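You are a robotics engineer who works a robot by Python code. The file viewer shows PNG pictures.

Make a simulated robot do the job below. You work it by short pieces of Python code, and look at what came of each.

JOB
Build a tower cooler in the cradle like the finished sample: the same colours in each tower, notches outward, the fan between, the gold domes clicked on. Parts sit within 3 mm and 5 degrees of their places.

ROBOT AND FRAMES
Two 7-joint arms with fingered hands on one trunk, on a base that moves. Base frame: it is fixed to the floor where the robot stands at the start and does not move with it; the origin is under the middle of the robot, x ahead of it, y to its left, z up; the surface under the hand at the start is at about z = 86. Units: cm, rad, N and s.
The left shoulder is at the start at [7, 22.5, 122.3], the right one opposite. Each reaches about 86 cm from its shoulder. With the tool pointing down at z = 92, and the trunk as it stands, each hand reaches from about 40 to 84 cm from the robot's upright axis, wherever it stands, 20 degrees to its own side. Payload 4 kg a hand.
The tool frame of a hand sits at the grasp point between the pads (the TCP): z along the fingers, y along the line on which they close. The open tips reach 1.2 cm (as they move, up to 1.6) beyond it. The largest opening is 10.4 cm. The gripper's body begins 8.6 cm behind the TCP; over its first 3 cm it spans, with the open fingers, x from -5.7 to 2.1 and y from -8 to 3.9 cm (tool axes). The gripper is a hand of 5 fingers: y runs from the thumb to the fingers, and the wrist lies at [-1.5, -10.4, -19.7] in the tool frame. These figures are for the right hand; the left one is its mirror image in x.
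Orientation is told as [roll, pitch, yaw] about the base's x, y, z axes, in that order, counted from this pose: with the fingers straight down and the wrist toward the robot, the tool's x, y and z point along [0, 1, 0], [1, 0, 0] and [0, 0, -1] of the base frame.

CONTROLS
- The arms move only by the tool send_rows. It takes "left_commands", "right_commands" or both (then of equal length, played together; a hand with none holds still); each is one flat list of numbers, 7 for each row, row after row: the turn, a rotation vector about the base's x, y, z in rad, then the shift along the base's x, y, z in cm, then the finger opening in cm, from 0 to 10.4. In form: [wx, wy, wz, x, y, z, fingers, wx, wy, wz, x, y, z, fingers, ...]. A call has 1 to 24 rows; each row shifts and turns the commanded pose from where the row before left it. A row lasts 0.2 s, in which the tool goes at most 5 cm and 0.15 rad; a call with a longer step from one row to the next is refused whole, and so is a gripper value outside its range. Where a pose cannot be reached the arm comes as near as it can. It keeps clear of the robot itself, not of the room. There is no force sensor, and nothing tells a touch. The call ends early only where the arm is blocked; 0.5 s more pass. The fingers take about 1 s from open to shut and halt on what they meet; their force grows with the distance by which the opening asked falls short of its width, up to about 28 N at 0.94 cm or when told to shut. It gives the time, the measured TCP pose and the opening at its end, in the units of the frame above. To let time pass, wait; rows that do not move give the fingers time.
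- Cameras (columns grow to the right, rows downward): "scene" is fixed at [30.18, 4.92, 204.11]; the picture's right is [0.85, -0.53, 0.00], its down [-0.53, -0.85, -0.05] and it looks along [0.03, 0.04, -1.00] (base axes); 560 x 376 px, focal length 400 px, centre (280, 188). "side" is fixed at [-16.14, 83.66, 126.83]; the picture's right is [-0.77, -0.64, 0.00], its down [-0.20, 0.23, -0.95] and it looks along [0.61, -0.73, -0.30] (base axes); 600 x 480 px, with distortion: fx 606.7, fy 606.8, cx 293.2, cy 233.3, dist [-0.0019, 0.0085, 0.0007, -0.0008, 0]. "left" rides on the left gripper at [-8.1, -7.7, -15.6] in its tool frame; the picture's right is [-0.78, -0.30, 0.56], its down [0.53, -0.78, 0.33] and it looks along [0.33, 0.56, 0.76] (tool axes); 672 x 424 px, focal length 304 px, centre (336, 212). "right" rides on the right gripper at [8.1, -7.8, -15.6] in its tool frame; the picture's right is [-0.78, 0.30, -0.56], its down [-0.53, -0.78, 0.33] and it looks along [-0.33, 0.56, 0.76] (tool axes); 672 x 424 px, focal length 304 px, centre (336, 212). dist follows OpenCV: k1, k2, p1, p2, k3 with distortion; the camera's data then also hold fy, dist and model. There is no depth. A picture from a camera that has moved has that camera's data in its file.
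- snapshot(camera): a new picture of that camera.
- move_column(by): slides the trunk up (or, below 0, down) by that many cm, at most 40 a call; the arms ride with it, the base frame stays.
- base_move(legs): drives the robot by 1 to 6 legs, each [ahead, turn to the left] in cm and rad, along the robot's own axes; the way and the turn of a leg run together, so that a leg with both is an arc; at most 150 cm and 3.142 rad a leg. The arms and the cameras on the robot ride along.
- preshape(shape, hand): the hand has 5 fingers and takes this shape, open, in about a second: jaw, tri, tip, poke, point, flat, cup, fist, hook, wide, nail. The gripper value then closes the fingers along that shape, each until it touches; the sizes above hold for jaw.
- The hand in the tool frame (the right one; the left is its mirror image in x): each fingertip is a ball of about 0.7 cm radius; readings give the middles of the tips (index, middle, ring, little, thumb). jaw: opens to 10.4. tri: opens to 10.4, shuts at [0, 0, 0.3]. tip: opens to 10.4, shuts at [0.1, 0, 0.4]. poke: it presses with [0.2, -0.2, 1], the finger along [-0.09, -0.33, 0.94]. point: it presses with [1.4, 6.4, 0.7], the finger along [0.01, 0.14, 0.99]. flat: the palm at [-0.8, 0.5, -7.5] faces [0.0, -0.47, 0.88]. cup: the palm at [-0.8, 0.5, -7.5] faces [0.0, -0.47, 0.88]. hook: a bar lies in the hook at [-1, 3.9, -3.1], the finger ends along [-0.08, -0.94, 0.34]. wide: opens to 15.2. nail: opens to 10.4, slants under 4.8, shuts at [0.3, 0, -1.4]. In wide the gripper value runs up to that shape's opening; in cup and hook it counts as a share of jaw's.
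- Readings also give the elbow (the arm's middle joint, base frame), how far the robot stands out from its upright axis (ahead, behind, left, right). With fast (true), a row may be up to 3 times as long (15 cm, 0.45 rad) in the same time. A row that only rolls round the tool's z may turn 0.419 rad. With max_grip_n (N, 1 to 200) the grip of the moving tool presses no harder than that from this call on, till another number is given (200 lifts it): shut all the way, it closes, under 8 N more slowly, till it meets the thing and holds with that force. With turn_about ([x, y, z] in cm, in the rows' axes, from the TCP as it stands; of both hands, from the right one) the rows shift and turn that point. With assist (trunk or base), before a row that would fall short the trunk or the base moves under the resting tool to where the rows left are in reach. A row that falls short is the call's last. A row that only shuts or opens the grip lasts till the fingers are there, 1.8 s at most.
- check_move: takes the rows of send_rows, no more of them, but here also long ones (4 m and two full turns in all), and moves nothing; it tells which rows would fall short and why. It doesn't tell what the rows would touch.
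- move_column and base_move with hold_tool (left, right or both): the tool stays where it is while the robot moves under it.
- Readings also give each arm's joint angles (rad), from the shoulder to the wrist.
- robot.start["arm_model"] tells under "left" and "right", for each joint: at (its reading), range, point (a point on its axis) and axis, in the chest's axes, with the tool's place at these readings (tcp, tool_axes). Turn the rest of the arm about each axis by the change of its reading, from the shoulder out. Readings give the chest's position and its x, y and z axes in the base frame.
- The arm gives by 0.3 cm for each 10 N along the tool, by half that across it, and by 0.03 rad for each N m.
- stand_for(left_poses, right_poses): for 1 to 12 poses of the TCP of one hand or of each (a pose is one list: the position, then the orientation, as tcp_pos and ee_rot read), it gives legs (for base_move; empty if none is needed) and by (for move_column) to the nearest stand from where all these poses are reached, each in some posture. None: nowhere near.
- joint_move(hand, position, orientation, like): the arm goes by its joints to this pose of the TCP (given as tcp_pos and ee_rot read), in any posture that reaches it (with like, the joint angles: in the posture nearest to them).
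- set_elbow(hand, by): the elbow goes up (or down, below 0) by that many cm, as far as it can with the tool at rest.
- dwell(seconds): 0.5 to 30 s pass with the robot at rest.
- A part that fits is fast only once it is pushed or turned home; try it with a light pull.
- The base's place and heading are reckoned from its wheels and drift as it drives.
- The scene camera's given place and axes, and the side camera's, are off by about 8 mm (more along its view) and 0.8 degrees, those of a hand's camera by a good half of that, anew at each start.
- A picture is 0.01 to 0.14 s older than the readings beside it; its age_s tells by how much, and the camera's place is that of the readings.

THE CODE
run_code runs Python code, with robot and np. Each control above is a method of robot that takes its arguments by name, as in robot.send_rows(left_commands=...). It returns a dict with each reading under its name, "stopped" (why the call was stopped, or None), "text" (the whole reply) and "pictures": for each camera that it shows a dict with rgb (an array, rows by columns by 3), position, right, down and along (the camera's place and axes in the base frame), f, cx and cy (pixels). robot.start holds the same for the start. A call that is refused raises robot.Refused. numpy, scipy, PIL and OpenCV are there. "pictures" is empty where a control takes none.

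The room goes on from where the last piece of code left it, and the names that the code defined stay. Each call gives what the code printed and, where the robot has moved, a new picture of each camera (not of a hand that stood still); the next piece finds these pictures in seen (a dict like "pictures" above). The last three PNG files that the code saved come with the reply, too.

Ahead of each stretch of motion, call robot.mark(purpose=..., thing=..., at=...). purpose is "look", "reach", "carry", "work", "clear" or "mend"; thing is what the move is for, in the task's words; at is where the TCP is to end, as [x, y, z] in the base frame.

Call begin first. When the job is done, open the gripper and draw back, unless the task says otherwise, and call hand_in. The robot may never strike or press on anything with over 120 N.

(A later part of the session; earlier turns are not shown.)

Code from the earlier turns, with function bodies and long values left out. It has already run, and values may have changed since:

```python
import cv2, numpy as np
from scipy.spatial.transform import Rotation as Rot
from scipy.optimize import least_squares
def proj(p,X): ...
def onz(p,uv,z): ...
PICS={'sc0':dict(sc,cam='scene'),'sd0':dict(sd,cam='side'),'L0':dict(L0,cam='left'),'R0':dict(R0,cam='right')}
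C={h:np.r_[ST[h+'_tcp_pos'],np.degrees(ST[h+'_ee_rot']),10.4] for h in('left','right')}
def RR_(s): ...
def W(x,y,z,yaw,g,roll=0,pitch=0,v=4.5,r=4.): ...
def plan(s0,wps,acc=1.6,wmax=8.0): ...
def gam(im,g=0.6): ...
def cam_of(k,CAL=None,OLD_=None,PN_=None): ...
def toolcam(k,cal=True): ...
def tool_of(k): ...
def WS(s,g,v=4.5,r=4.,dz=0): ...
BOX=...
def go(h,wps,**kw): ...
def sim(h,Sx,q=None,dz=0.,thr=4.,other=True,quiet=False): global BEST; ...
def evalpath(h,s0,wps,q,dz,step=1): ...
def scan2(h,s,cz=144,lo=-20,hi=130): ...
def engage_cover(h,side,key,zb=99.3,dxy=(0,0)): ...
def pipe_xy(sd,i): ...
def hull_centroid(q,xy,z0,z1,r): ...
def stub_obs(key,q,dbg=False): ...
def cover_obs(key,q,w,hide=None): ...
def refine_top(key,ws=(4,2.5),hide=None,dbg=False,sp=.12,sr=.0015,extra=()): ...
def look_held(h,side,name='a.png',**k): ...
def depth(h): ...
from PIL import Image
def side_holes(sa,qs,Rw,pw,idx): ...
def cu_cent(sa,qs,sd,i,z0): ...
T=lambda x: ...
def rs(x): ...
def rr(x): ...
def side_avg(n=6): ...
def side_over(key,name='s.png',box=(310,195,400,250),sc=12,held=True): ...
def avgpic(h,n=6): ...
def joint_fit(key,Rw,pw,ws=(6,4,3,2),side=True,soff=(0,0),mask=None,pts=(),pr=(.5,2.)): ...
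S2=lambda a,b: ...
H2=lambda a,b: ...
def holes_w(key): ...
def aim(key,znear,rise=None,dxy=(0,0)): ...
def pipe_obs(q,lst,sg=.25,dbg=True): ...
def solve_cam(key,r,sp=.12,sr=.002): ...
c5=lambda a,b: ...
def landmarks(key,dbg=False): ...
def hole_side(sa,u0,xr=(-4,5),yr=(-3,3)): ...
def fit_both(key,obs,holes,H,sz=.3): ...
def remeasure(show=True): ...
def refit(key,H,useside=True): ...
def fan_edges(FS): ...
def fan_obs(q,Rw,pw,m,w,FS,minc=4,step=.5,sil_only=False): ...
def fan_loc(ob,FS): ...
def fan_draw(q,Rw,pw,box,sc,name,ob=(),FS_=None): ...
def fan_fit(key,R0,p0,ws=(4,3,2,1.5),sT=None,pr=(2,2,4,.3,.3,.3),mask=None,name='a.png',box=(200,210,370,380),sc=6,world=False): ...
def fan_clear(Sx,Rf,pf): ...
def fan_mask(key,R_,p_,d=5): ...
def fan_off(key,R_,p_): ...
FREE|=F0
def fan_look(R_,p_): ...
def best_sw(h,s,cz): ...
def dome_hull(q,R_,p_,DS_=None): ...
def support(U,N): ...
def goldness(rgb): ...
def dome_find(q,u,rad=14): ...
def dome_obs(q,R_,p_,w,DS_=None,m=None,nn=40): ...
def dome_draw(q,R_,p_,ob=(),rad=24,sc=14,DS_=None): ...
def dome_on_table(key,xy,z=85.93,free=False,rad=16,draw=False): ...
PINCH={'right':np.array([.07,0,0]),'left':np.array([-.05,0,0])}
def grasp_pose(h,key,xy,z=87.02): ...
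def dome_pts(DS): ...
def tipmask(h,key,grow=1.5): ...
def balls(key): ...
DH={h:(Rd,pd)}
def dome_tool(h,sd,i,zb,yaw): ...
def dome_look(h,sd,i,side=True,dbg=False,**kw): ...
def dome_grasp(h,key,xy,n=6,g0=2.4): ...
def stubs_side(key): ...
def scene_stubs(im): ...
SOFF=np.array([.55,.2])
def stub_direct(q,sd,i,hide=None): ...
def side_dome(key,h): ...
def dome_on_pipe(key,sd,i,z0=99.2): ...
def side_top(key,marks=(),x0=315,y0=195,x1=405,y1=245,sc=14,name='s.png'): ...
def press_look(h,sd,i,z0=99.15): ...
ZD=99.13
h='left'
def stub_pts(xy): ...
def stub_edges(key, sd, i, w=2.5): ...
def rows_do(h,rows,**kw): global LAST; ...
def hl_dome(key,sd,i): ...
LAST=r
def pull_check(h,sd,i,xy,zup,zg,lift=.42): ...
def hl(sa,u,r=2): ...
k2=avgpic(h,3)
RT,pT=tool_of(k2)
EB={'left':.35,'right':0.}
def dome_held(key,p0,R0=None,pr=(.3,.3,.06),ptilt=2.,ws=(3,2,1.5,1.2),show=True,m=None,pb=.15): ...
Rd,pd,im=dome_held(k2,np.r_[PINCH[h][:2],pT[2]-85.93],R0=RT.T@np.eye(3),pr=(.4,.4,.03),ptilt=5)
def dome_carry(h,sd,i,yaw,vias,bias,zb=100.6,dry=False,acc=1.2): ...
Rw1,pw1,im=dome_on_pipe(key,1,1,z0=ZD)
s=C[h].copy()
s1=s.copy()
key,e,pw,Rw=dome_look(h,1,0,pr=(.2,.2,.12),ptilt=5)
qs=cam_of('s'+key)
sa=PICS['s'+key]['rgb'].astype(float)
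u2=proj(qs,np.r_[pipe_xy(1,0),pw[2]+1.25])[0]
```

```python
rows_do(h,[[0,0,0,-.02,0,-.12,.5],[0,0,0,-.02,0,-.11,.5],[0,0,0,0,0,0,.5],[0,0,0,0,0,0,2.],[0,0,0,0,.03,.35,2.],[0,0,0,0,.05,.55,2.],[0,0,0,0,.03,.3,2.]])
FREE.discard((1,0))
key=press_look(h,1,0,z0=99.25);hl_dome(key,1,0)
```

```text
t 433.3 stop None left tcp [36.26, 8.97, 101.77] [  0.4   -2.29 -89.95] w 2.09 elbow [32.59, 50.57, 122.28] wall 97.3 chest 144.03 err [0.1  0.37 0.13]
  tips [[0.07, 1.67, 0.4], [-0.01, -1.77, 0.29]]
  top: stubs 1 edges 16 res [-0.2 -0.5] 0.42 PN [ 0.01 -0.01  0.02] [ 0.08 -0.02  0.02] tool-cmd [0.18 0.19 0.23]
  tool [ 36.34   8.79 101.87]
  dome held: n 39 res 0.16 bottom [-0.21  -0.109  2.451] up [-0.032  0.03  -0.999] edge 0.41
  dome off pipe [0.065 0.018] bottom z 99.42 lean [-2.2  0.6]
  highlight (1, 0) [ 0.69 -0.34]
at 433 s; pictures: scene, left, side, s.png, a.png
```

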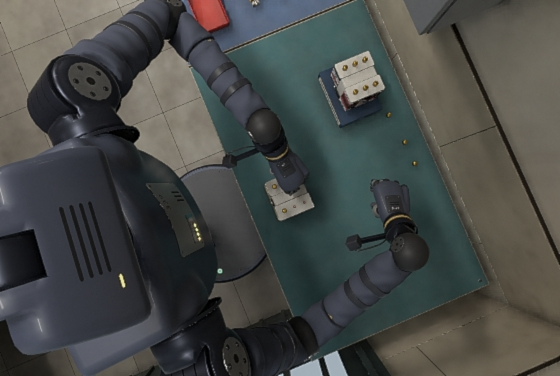

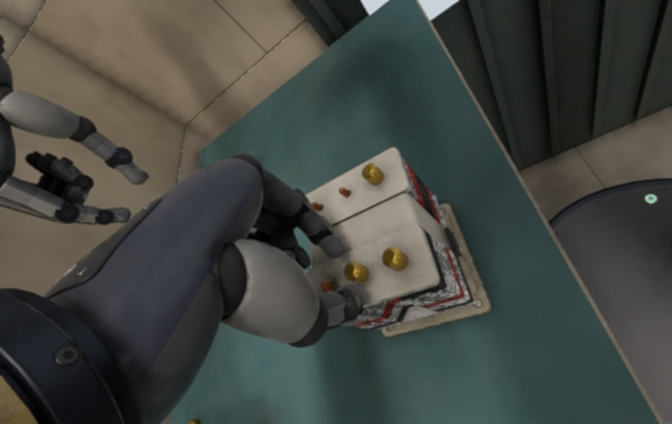

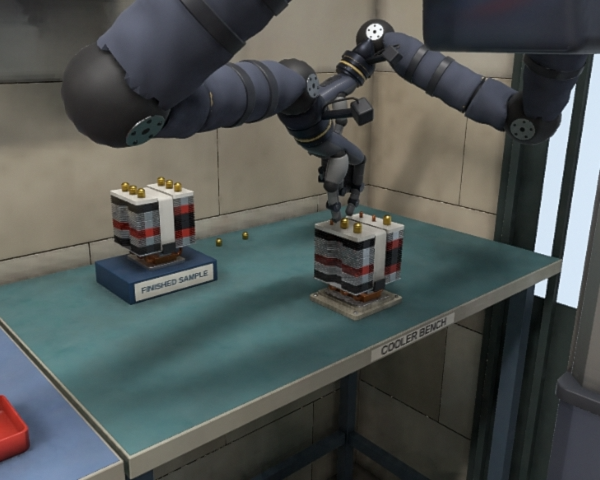

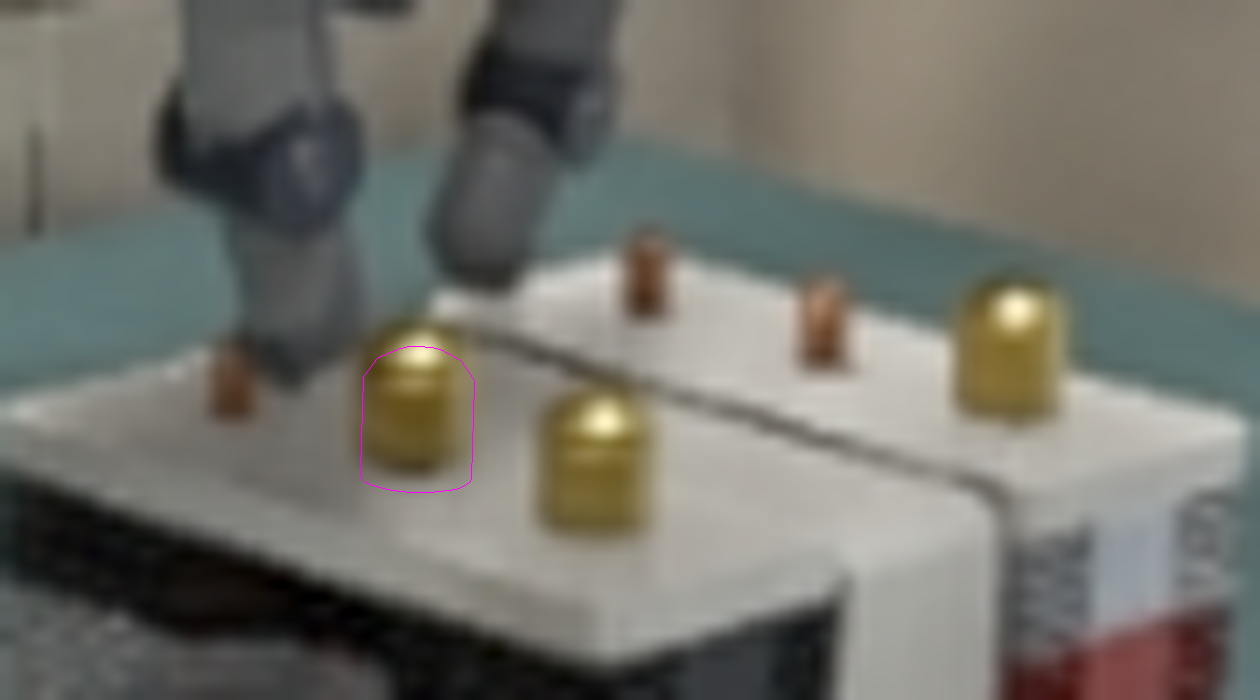

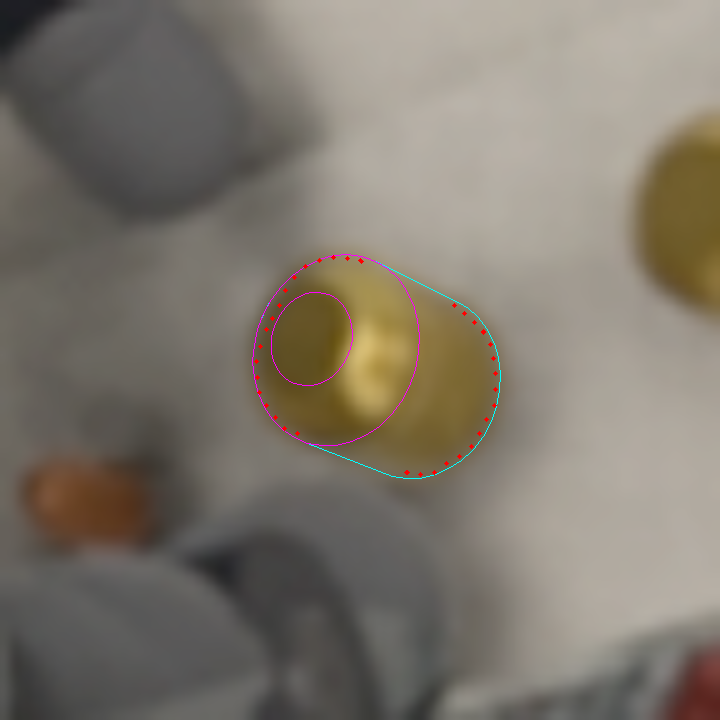

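```python
robot.mark(purpose='work',thing='gold dome',at=[36.15,8.8,101.4]);print(C[h])
dz=100.85-C[h][2]
rows_do(h,[[0,0,0,-.1,0,.05,2.],[0,0,0,0,0,0,0.],[0,0,0,0,0,0,0.],[0,0,0,0,.03,dz*.35-.05,0.],[0,0,0,0,.03,dz*.35,0],[0,0,0,0,.04,dz*.3,0]],max_grip_n=200)
key=press_look(h,1,0,z0=99.15);hl_dome(key,1,0);hl_dome(key,1,1)
```

```text
[ 36.158   8.596 101.643   0.     -2.    -90.      2.   ]
 t 435.5 stop None left tcp [36.15, 8.66, 101.66] [  0.57  -2.81 -90.07] w 0.0 elbow [32.39, 50.57, 122.0] wall 97.3 chest 144.04 err [ 0.09 -0.04  0.81]
  tips [[-0.19, 0.28, 0.46], [0.17, -0.61, 0.17]]
  top: stubs 1 edges 18 res [-0.2 -0.8] 0.39 PN [ 0.   -0.01  0.  ] [ 0.04 -0.04  0.02] tool-cmd [0.11 0.09 0.85]
  tool [ 36.17   8.78 101.7 ]
  dome held: n 20 res 0.08 bottom [-0.036 -0.18   2.397] up [-0.02   0.065 -0.998] edge 0.37
  dome off pipe [0.071 0.064] bottom z 99.29 lean [-1.6 -1. ]
  highlight (1, 0) [0.59 0.53]
  highlight (1, 1) [0.5  0.58]
at 435 s; pictures: scene, left, side, s.png, a.png
```

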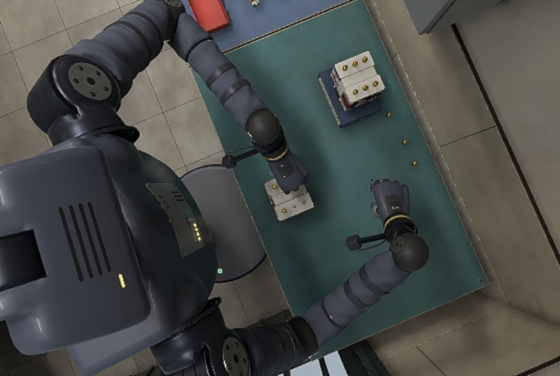

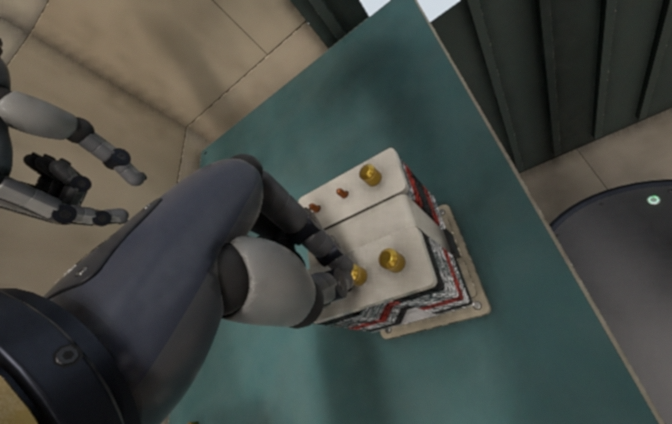

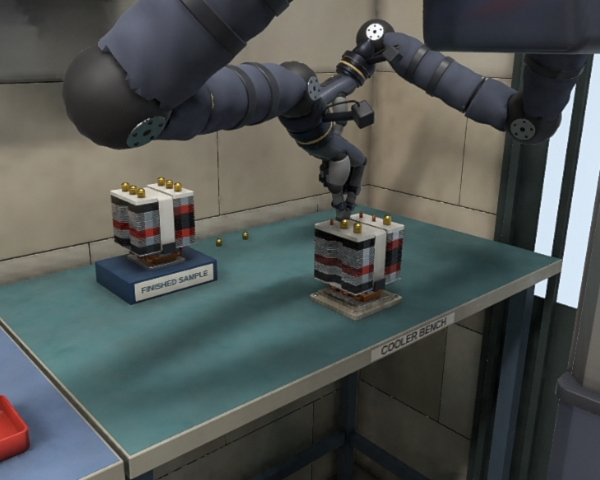

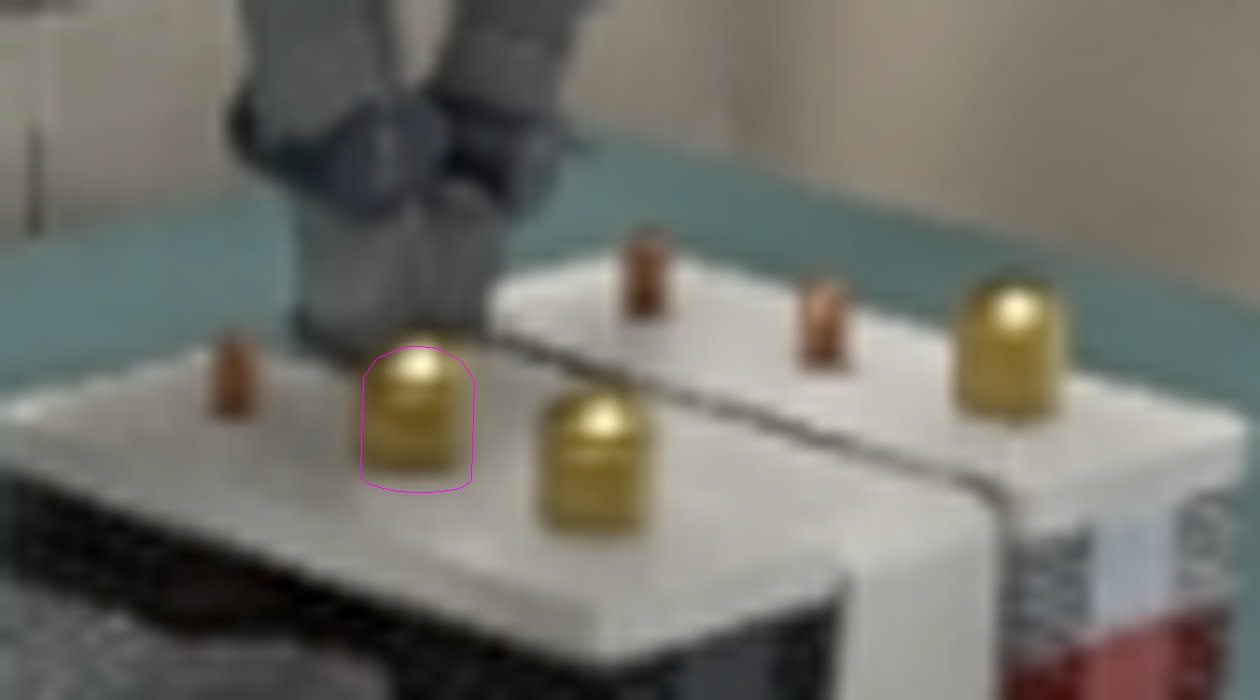

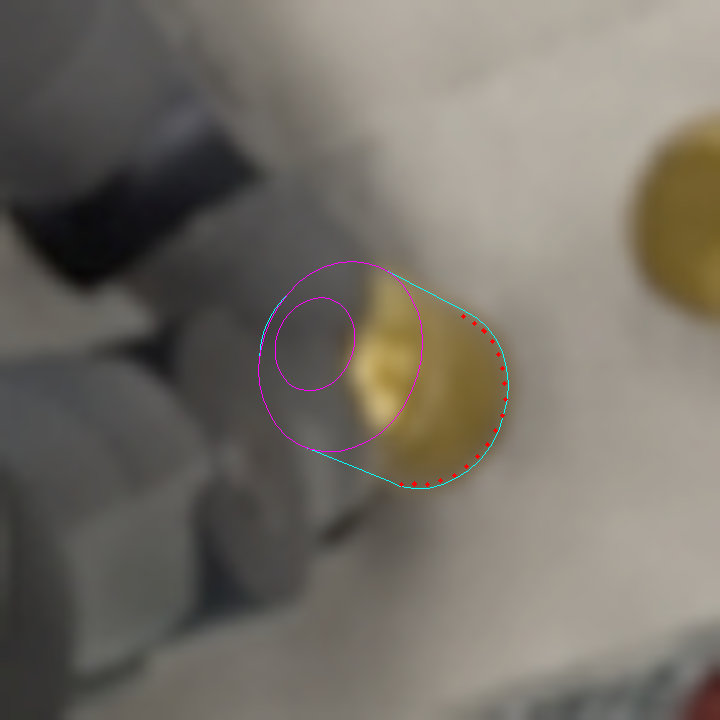

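```python
def pull_check(h,sd,i,xy,zup,zg,lift=.45,g=.7,n=3):
    d1=np.r_[xy,zup]-C[h][:3];dz=zg-zup
    rows_do(h,[[0,0,0,*(d1*.5),0],[0,0,0,*(d1*.5),0],[0,0,0,0,0,0,2.],[0,0,0,0,0,dz*.3,2.],[0,0,0,0,0,dz*.45,2.],[0,0,0,0,0,dz*.25,2.]])
    rows_do(h,[[0,0,0,0,0,0,g]]*3,max_grip_n=n)
    k0=avgpic(h,2);hl_dome(k0,sd,i)
    rows_do(h,[[0,0,0,0,0,lift*.5,g],[0,0,0,0,0,lift*.5,g]])
    key=press_look(h,sd,i,z0=99.2);hl_dome(key,sd,i);x0=290 if h=='right' else 312
    Image.fromarray(np.hstack([cv2.resize(gam(PICS[k]['rgb'],.7)[235:305,x0:x0+70],None,fx=10,fy=10,interpolation=cv2.INTER_CUBIC) for k in(k0,key)])).save('b.png');return key
key=pull_check(h,1,0,np.array([36.1,8.62]),101.6,100.12,g=.6,n=4)
```

```text
t 437.6 stop None left tcp [36.3, 8.69, 100.24] [  0.46  -2.23 -89.84] w 2.01 elbow [32.6, 50.27, 121.91] wall 97.0 chest 143.98 err [0.2  0.07 0.12]
  tips [[-0.01, 1.65, 0.39], [0.03, -1.8, 0.27]]
 t 443.2 stop None left tcp [36.28, 8.66, 100.23] [  0.46  -2.18 -89.84] w 1.68 elbow [32.6, 50.27, 121.91] wall 97.0 chest 143.98 err [0.18 0.04 0.11]
  tips [[-0.05, 1.21, 0.32], [0.03, -1.71, 0.31]]
  highlight (1, 0) [0.97 0.54]
 t 445.7 stop None left tcp [36.22, 8.7, 100.88] [  0.46  -2.23 -89.84] w 1.64 elbow [32.43, 50.45, 122.19] wall 97.2 chest 143.98 err [0.12 0.08 0.31]
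  tips [[-0.05, 1.21, 0.32], [-0.02, -1.32, 0.16]]
  top: stubs 1 edges 20 res [-0.2 -0.5] 0.36 PN [ 0.   -0.01 -0.02] [-0.01 -0.05 -0.  ] tool-cmd [0.16 0.12 0.3 ]
  tool [ 36.26   8.74 100.87]
  dome held: n 28 res 0.25 bottom [-0.175 -0.111  1.682] up [-0.019  0.038 -0.999] edge 0.34
  dome off pipe [ 0.02  -0.003] bottom z 99.18 lean [-1.5  0.1]
  highlight (1, 0) [0.85 0.5 ]
at 446 s; pictures: scene, left, side, s.png, a.png, b.png
```

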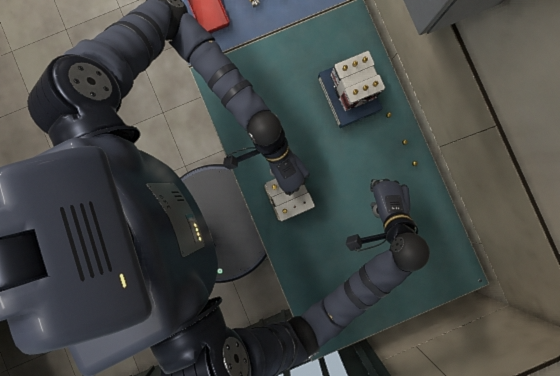

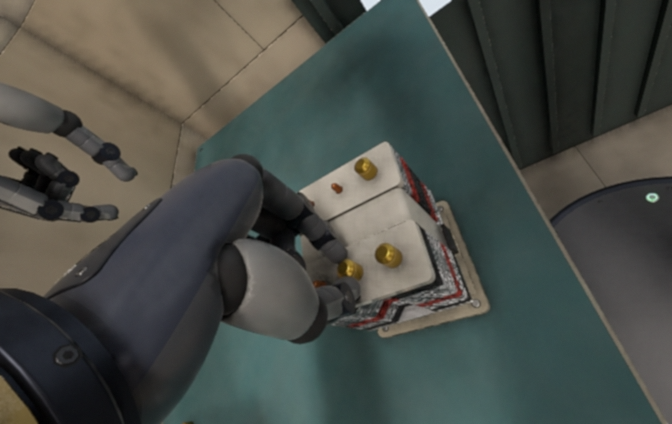

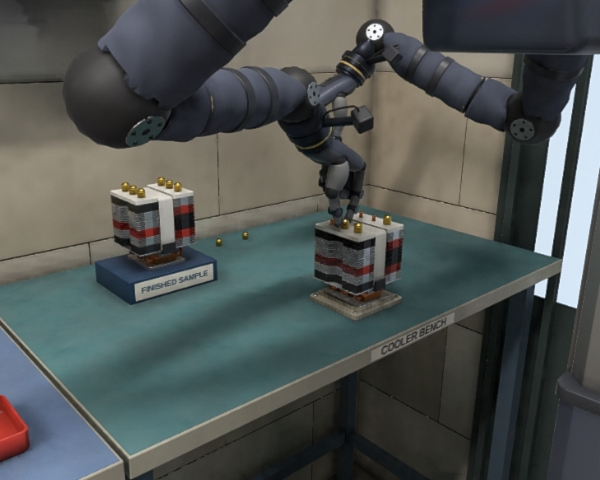

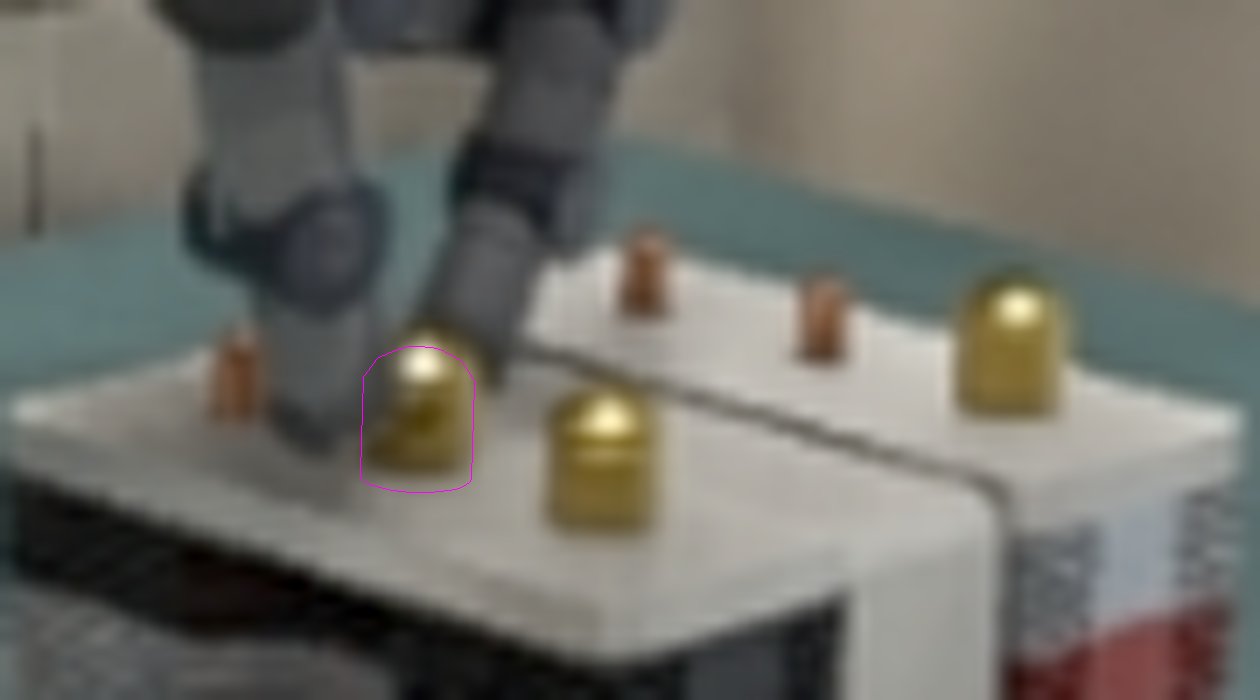

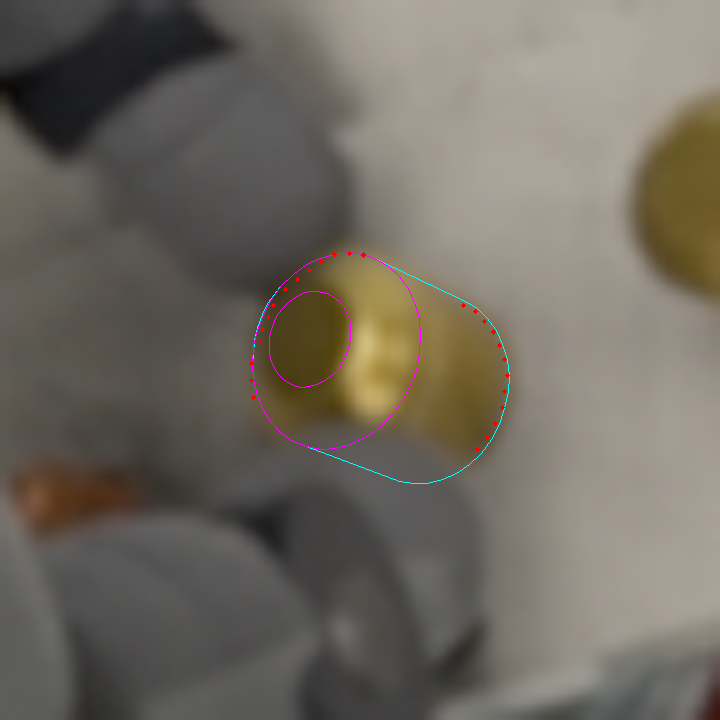

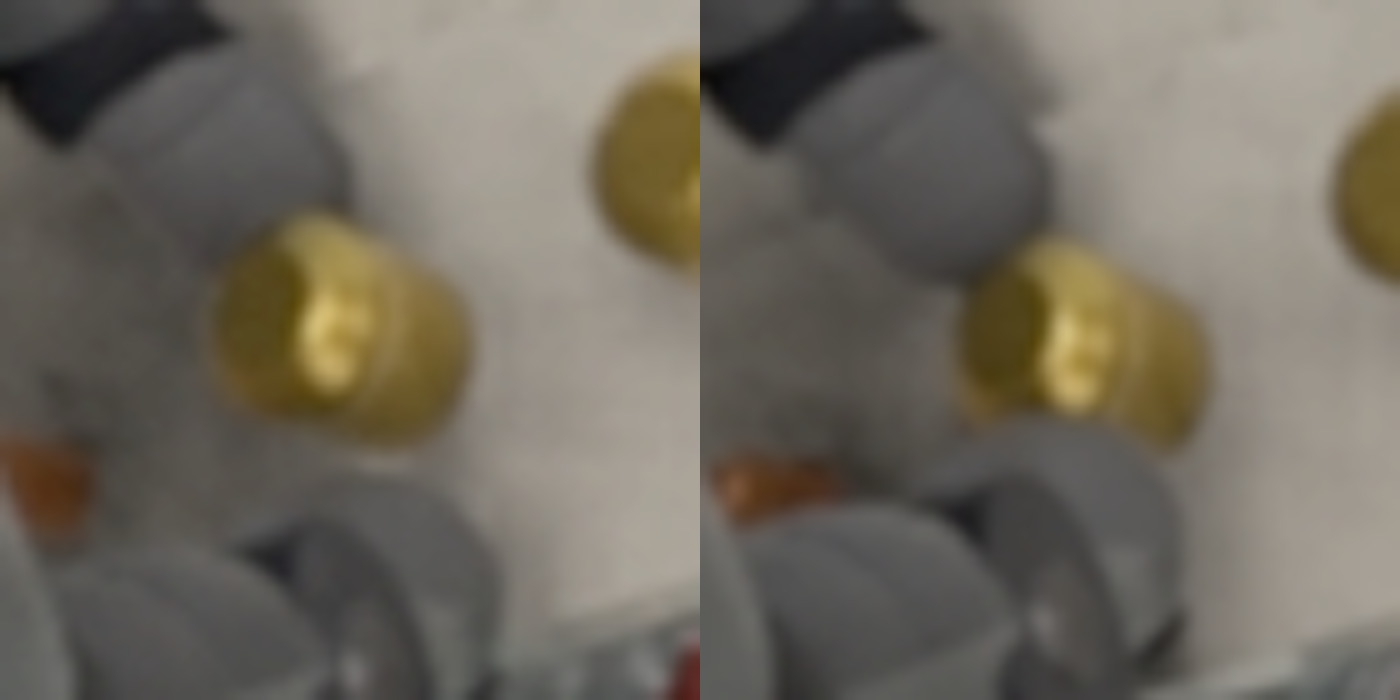

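```python
rows_do(h,[[0,0,0,0,0,0,2.],[0,0,0,0,.03,-.17,2.],[0,0,0,0,.03,-.16,2.]])
rows_do(h,[[0,0,0,0,0,0,.6]]*2,max_grip_n=4)
k0=avgpic(h,2);hl_dome(k0,1,0)
rows_do(h,[[0,0,0,0,0,.23,.6]]*2)
key=press_look(h,1,0,z0=99.2);hl_dome(key,1,0);x0=312
Image.fromarray(np.hstack([cv2.resize(gam(PICS[k]['rgb'],.7)[235:305,x0:x0+70],None,fx=10,fy=10,interpolation=cv2.INTER_CUBIC) for k in(k0,key)])).save('b.png')
```

```text
t 446.8 stop None left tcp [36.27, 8.7, 100.5] [  0.46  -2.23 -89.84] w 1.97 elbow [32.67, 50.59, 122.14] wall 97.3 chest 143.98 err [0.17 0.02 0.26]
  tips [[-0.07, 1.41, 0.32], [0.03, -1.53, 0.19]]
 t 448.1 stop None left tcp [36.28, 8.68, 100.49] [  0.46  -2.23 -89.84] w 1.01 elbow [32.67, 50.59, 122.14] wall 97.3 chest 143.98 err [0.18 0.   0.25]
  tips [[-0.11, 1.2, 0.44], [0.0, -1.2, 0.3]]
  highlight (1, 0) [0.81 0.51]
 t 448.9 stop None left tcp [36.31, 8.78, 100.97] [  0.46  -2.23 -89.84] w 0.95 elbow [32.65, 50.65, 122.14] wall 97.4 chest 143.98 err [0.21 0.1  0.27]
  tips [[-0.11, 1.2, 0.44], [0.09, -1.19, 0.31]]
  top: stubs 1 edges 19 res [-0.2 -0.5] 0.44 PN [ 0.03 -0.02 -0.01] [ 0.06  0.06 -0.1 ] tool-cmd [0.14 0.04 0.19]
  tool [ 36.24   8.72 100.89]
  dome held: n 29 res 0.21 bottom [-0.161 -0.098  1.717] up [-0.029  0.03  -0.999] edge 0.36
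  dome off pipe [ 0.01  -0.038] bottom z 99.17 lean [-2.1  0.6]
  highlight (1, 0) [0.88 0.5 ]
at 449 s; pictures: scene, left, side, s.png, a.png, b.png
```

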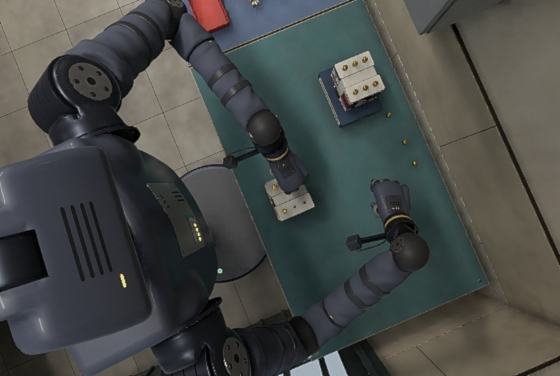

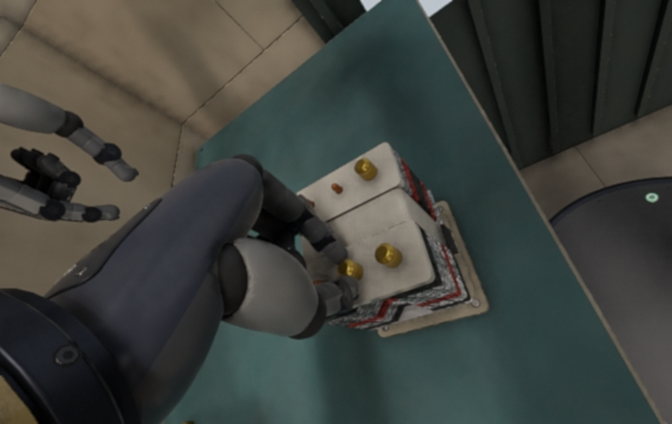

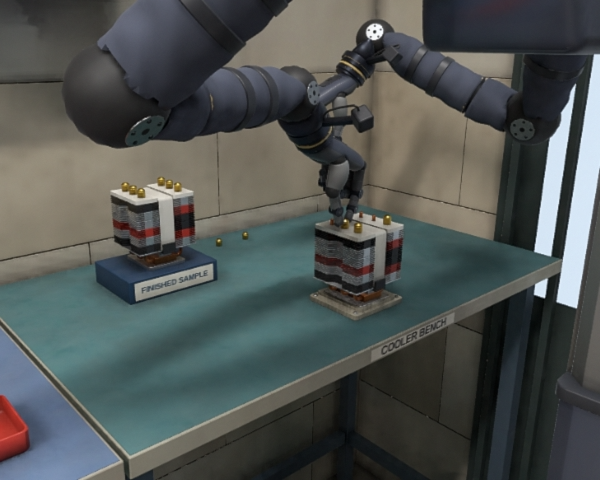

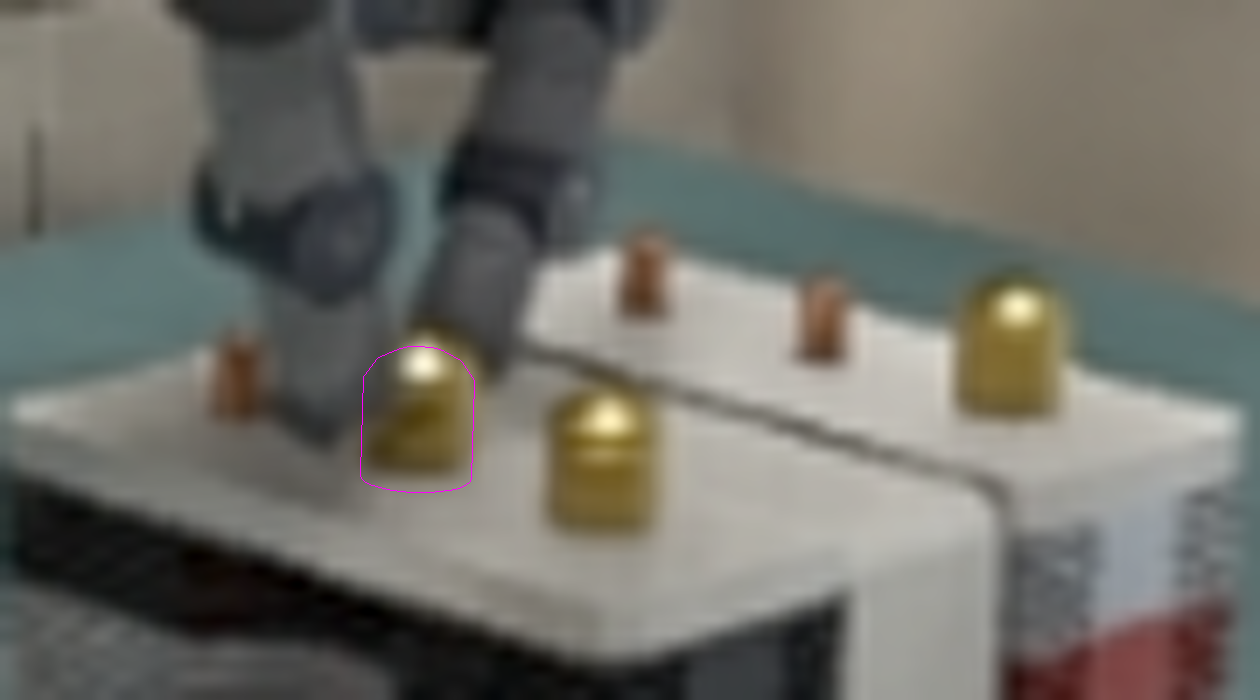

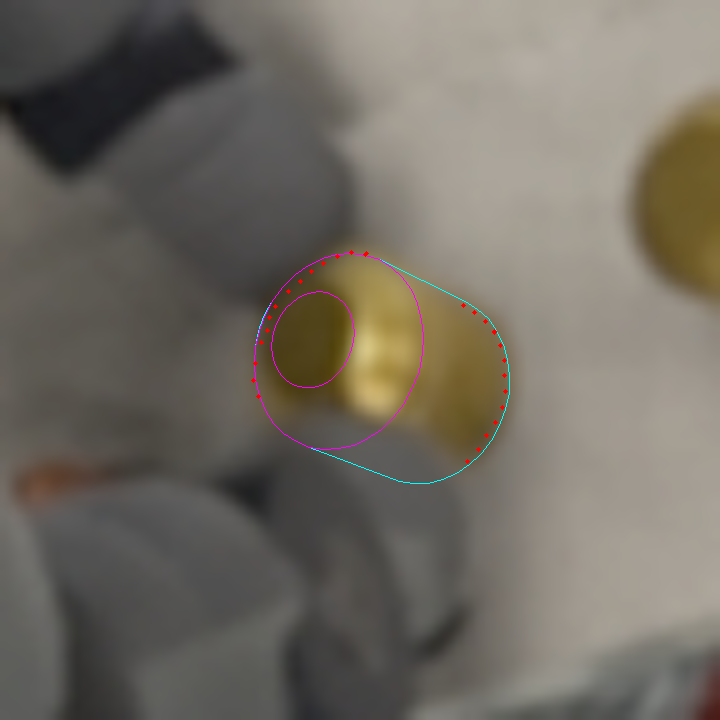

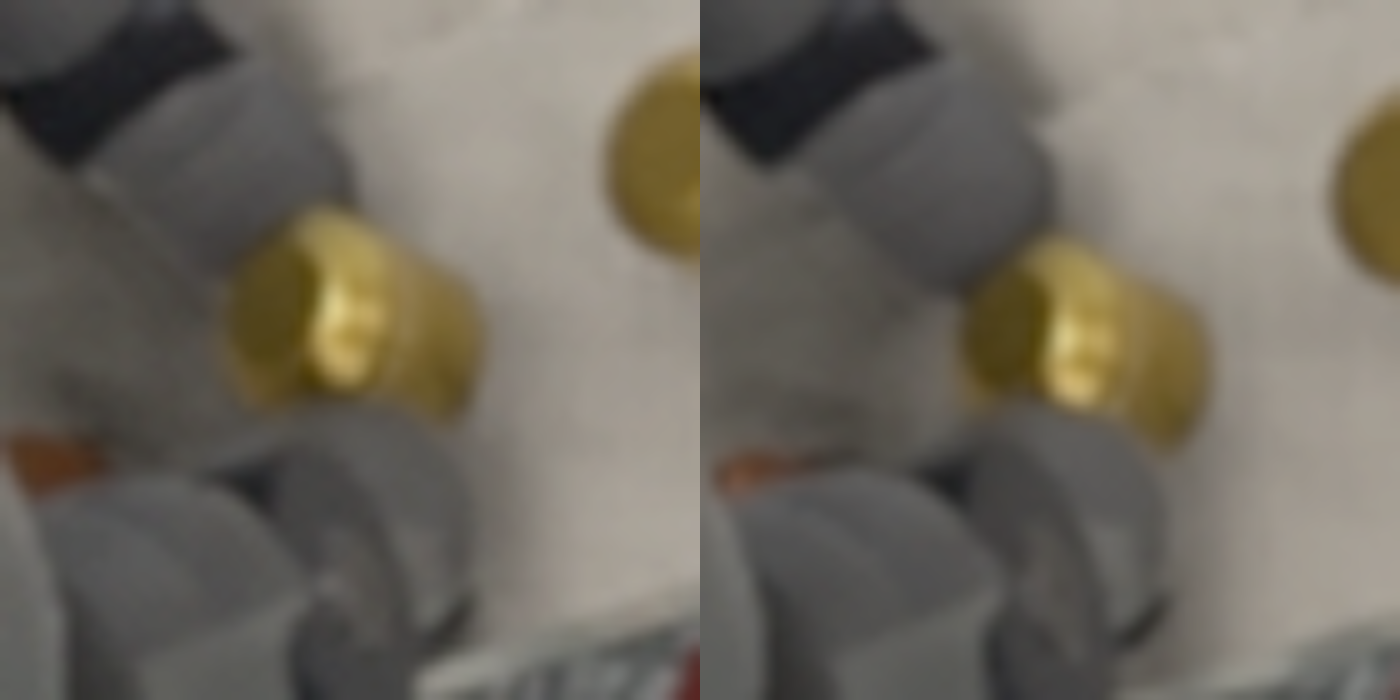

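```python
s0=C[h].copy()
wps=[WS(s0,3.,v=1.,r=.4,dz=.6),W(36.2,9.8,104.6,-89,3.,pitch=-2,v=2.5,r=2.5),W(37,40,110,-80,3.,pitch=-2,v=4.4)]
Sx=plan(C[h],wps,acc=1.2);print(Sx[:,[0,1,2,5,6]].round(1));sim(h,Sx);m=evalpath(h,C[h],wps,LAST[h+'_joint angles'],0)[1];print(m)
```

```text
[[ 36.1   8.7 100.7 -90.    0.6]
 [ 36.1   8.7 100.8 -90.    1.1]
 [ 36.1   8.7 101.  -90.    1.9]
 [ 36.1   8.7 101.2 -90.    2.7]
 [ 36.1   9.1 102.7 -89.6   3. ]
 [ 36.2  10.9 104.6 -88.7   3. ]
 [ 36.3  14.4 105.4 -87.6   3. ]
 [ 36.4  18.5 106.2 -86.4   3. ]
 [ 36.5  22.6 106.9 -85.2   3. ]
 [ 36.6  26.7 107.6 -84.    3. ]
 [ 36.8  30.9 108.4 -82.7   3. ]
 [ 36.9  34.7 109.1 -81.6   3. ]
 [ 36.9  37.6 109.6 -80.7   3. ]
 [ 37.   39.3 109.9 -80.2   3. ]
 [ 37.   40.  110.  -80.    3. ]]
  sim left 14 rows ikerr 0.000 sw 115 elbow [ 16.  67. 146.] q2 1.70 near limits {4: 0.18} {'cooler/hand': (-0.5, 1), 'plates/hand': (0.5, 1)}
{'wall': 48.17, 'torso': 9.04, 'j4': 0.18, 'j6': 1.08, 'j2': 0.63, 'obs': 13.82, 'err': 0.0, 'jo': 0.85}
at 449 s; pictures: none, as the robot has not moved
```

```python
for p in[(42,33,107,-80),(46,36,107,-75),(48,38,106,-70),(44,36,106,-80)]:
    wps=[WS(s0,3.,v=1.,r=.4,dz=.6),W(36.2,9.8,104.6,-89,3.,pitch=-2,v=2.5,r=2.5),W(*p,3.,pitch=-2,v=4.4)]
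    Sx=plan(C[h],wps,acc=1.2);print(p);sim(h,Sx)
hr='right';DP={3:(72.54,-6.33,35),2:(73.52,.63,35),1:(73.88,10.01,40)}
for dz in(-11.5,-10,-13):
    sr=C[hr].copy();sr[2]+=dz;s=np.r_[0,0,0,0,-2,35.];s[:3]=np.r_[DP[3][:2],85.93]-RR_(s)@PINCH[hr]
    wps=[WS(s,2.6,v=4.,r=3,dz=6.),WS(s,2.6,v=2.,dz=0.)]
    print(dz,evalpath(hr,sr,wps,LAST[hr+'_joint angles'],dz)[1]);sim(hr,plan(sr,wps),dz=dz,other=False)
```

```text
(42, 33, 107, -80)
  sim left 12 rows ikerr 0.001 sw 100 elbow [ 23.  66. 138.] q2 1.38 near limits {} {'cooler/hand': (-0.5, 1), 'plates/hand': (0.5, 1)}
(46, 36, 107, -75)
  sim left 13 rows ikerr 0.001 sw 100 elbow [ 23.  66. 138.] q2 1.38 near limits {} {'cooler/hand': (-0.5, 1), 'plates/hand': (0.5, 1)}
(48, 38, 106, -70)
  sim left 14 rows ikerr 0.001 sw 101 elbow [ 23.  66. 138.] q2 1.38 near limits {} {'cooler/hand': (-0.5, 1), 'plates/hand': (0.5, 1)}
(44, 36, 106, -80)
  sim left 13 rows ikerr 0.001 sw 102 elbow [ 22.  66. 138.] q2 1.39 near limits {} {'cooler/hand': (-0.5, 1), 'plates/hand': (0.5, 1)}
-11.5 {'wall': 12.54, 'torso': 14.92, 'j4': 0.71, 'j6': 0.49, 'j2': 0.08, 'obs': 10.27, 'err': 0.0, 'jo': 1.49}
  sim right 10 rows ikerr 0.001 sw 15 elbow [ 33. -15. 110.] q2 0.08 near limits {} {'bwall/hand': (0.4, 10), 'bwall/palm': (0.2, 10), 'table/hand': (0.1, 10)}
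-10 {'wall': 12.55, 'torso': 14.8, 'j4': 0.71, 'j6': 0.5, 'j2': 0.06, 'obs': 11.75, 'err': 0.0, 'jo': 1.49}
  sim right 10 rows ikerr 0.001 sw 15 elbow [ 34. -14. 112.] q2 0.07 near limits {} {'bwall/hand': (0.4, 10), 'bwall/palm': (0.2, 10), 'table/hand': (0.1, 10)}
-13 {'wall': 12.54, 'torso': 15.04, 'j4': 0.7, 'j6': 0.49, 'j2': 0.09, 'obs': 8.78, 'err': 0.0, 'jo': 1.49}
  sim right 10 rows ikerr 0.001 sw 16 elbow [ 33. -15. 108.] q2 0.09 near limits {} {'bwall/hand': (0.4, 10), 'bwall/palm': (0.2, 10), 'table/hand': (0.1, 10)}
at 449 s; pictures: none, as the robot has not moved
```

```python
print(BOX['bwall'],BOX['table'],BOX['sample'])
kr=avgpic('right',3);q=cam_of(kr);im=cv2.resize(gam(q['rgb'],.6),None,fx=2,fy=2,interpolation=cv2.INTER_CUBIC)
Image.fromarray(im).save('a.png')
sc_=robot.snapshot(camera='scene')['pictures']['scene']['rgb'];Image.fromarray(cv2.resize(gam(sc_,.6)[30:230,320:500],None,fx=5,fy=5,interpolation=cv2.INTER_CUBIC)).save('b.png')
print([(k,PICS[k]['cmd'].round(0)) for k in PICS if k[0]=='R' and 'cmd' in PICS[k] and PICS[k]['cmd'][0]>58])
```

```text
((90.2, -1.5, 120), (10, 90, 120), -9) ((51.6, 3, 76), (28.5, 46, 10), -9.4) ((66.9, 21.8, 97), (5.2, 5.6, 7), -10)
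[('R38', array([ 64.,  -1.,  95.,   0.,   0., -15.,   5.])), ('R39', array([ 64.,  -1.,  87.,   0.,   0., -16.,   2.])), ('R127', array([ 59., -22.,  94.,   0.,   0.,  55.,   8.])), ('R128', array([ 59., -23.,  87.,   0.,   0.,  55.,   3.])), ('R129', array([ 59., -22.,  87.,   0.,   0.,  55.,   0.])), ('R130', array([ 59., -22.,  87.,   0.,   0.,  55.,   0.])), ('R131', array([ 59., -22.,  87.,   0.,   0.,  55.,   2.])), ('R132', array([ 59., -22.,  87.,   0.,  -2.,  55.,   0.])), ('R133', array([ 59., -22.,  87.,   0.,  -2.,  55.,   0.]))]
at 449 s; pictures: a.png, b.png
```

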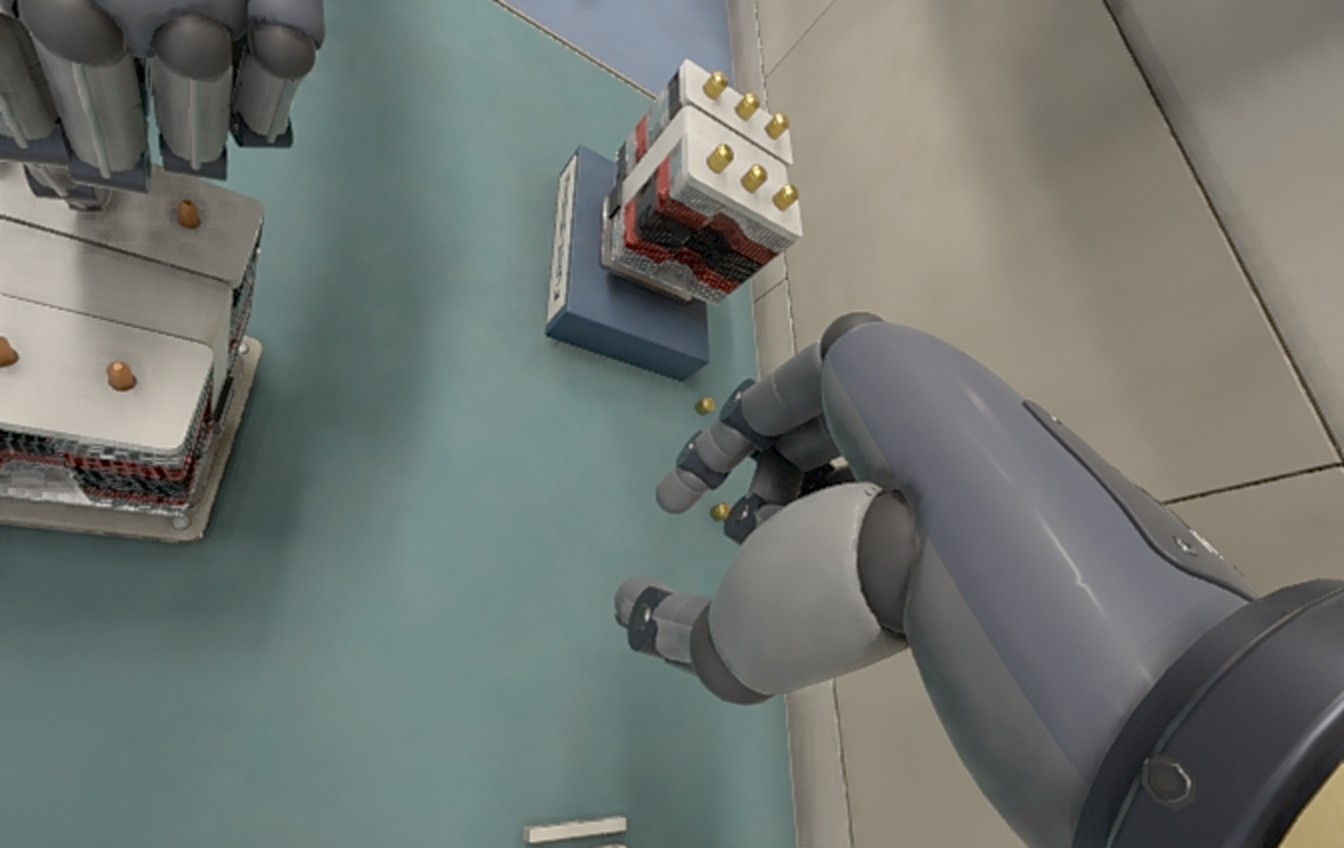

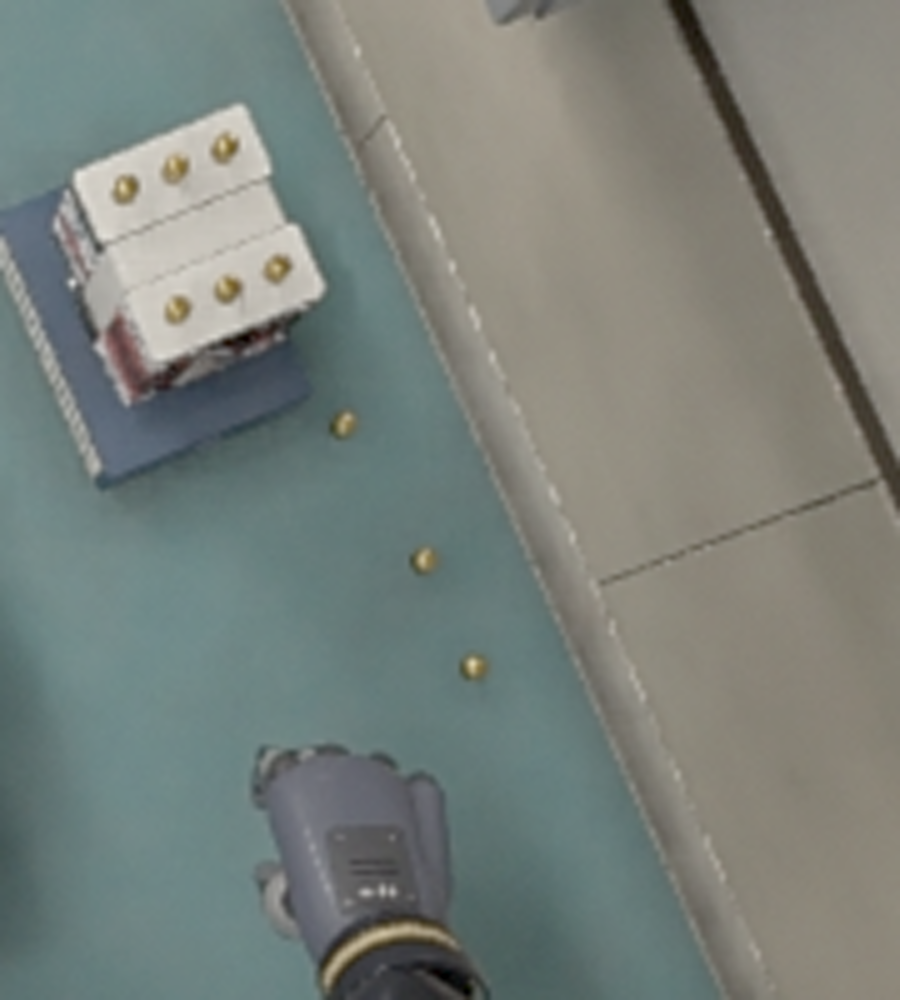

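```python
qc=cam_of('sc0')
def ray_(q,u):
    a=onz(q,np.array(u,float),0.);d=a-q['position'];d/=np.linalg.norm(d)
    if d@q['along']<0:d=-d
    return q['position'],d
def tri2(obs):
    A=np.zeros((3,3));b=np.zeros(3)
    for q_,u in obs:
        o,d=ray_(q_,u);M=np.eye(3)-np.outer(d,d);A+=M;b+=M@o
    X=np.linalg.solve(A,b);return X,[ (proj(q_,X)[0]-u).round(1) for q_,u in obs]
nW=np.array([np.cos(np.radians(9.6)),-np.sin(np.radians(9.6))])
for ob in([(qc,(397.4,53.4)),(q,(393.5,140.5))],[(qc,(496,126.4)),(q,(672,230.5))]):
    X,e=tri2(ob);print(X,e,'normal coord',X[:2]@nW)
for u in[(378,180),(393,352),(398,420)]: X=onz(q,np.array(u,float),85.93);print('table edge',X,X[:2]@nW)
for k in DP: print(k,np.array(DP[k][:2])@nW)
print('box face',np.array([90.2,-1.5])@nW-10)
```

```text
[84.722 23.552 89.593] [array([0., 0.]), array([-0., -0.])] normal coord 79.60753401378558
[ 79.626  -5.922 119.823] [array([-0.5, -0.5]), array([1.3, 1.5])] normal coord 79.49840665588054
table edge [81.802 15.94  85.93 ] 77.99831993480731
table edge [ 76.96  -14.427  85.93 ] 78.28783773646092
table edge [ 75.406 -23.019  85.93 ] 78.1886121255179
3 72.57979869580737
2 72.38536433499237
1 71.17603206414073
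box face 79.18699566383371
at 449 s; pictures: none, as the robot has not moved
```

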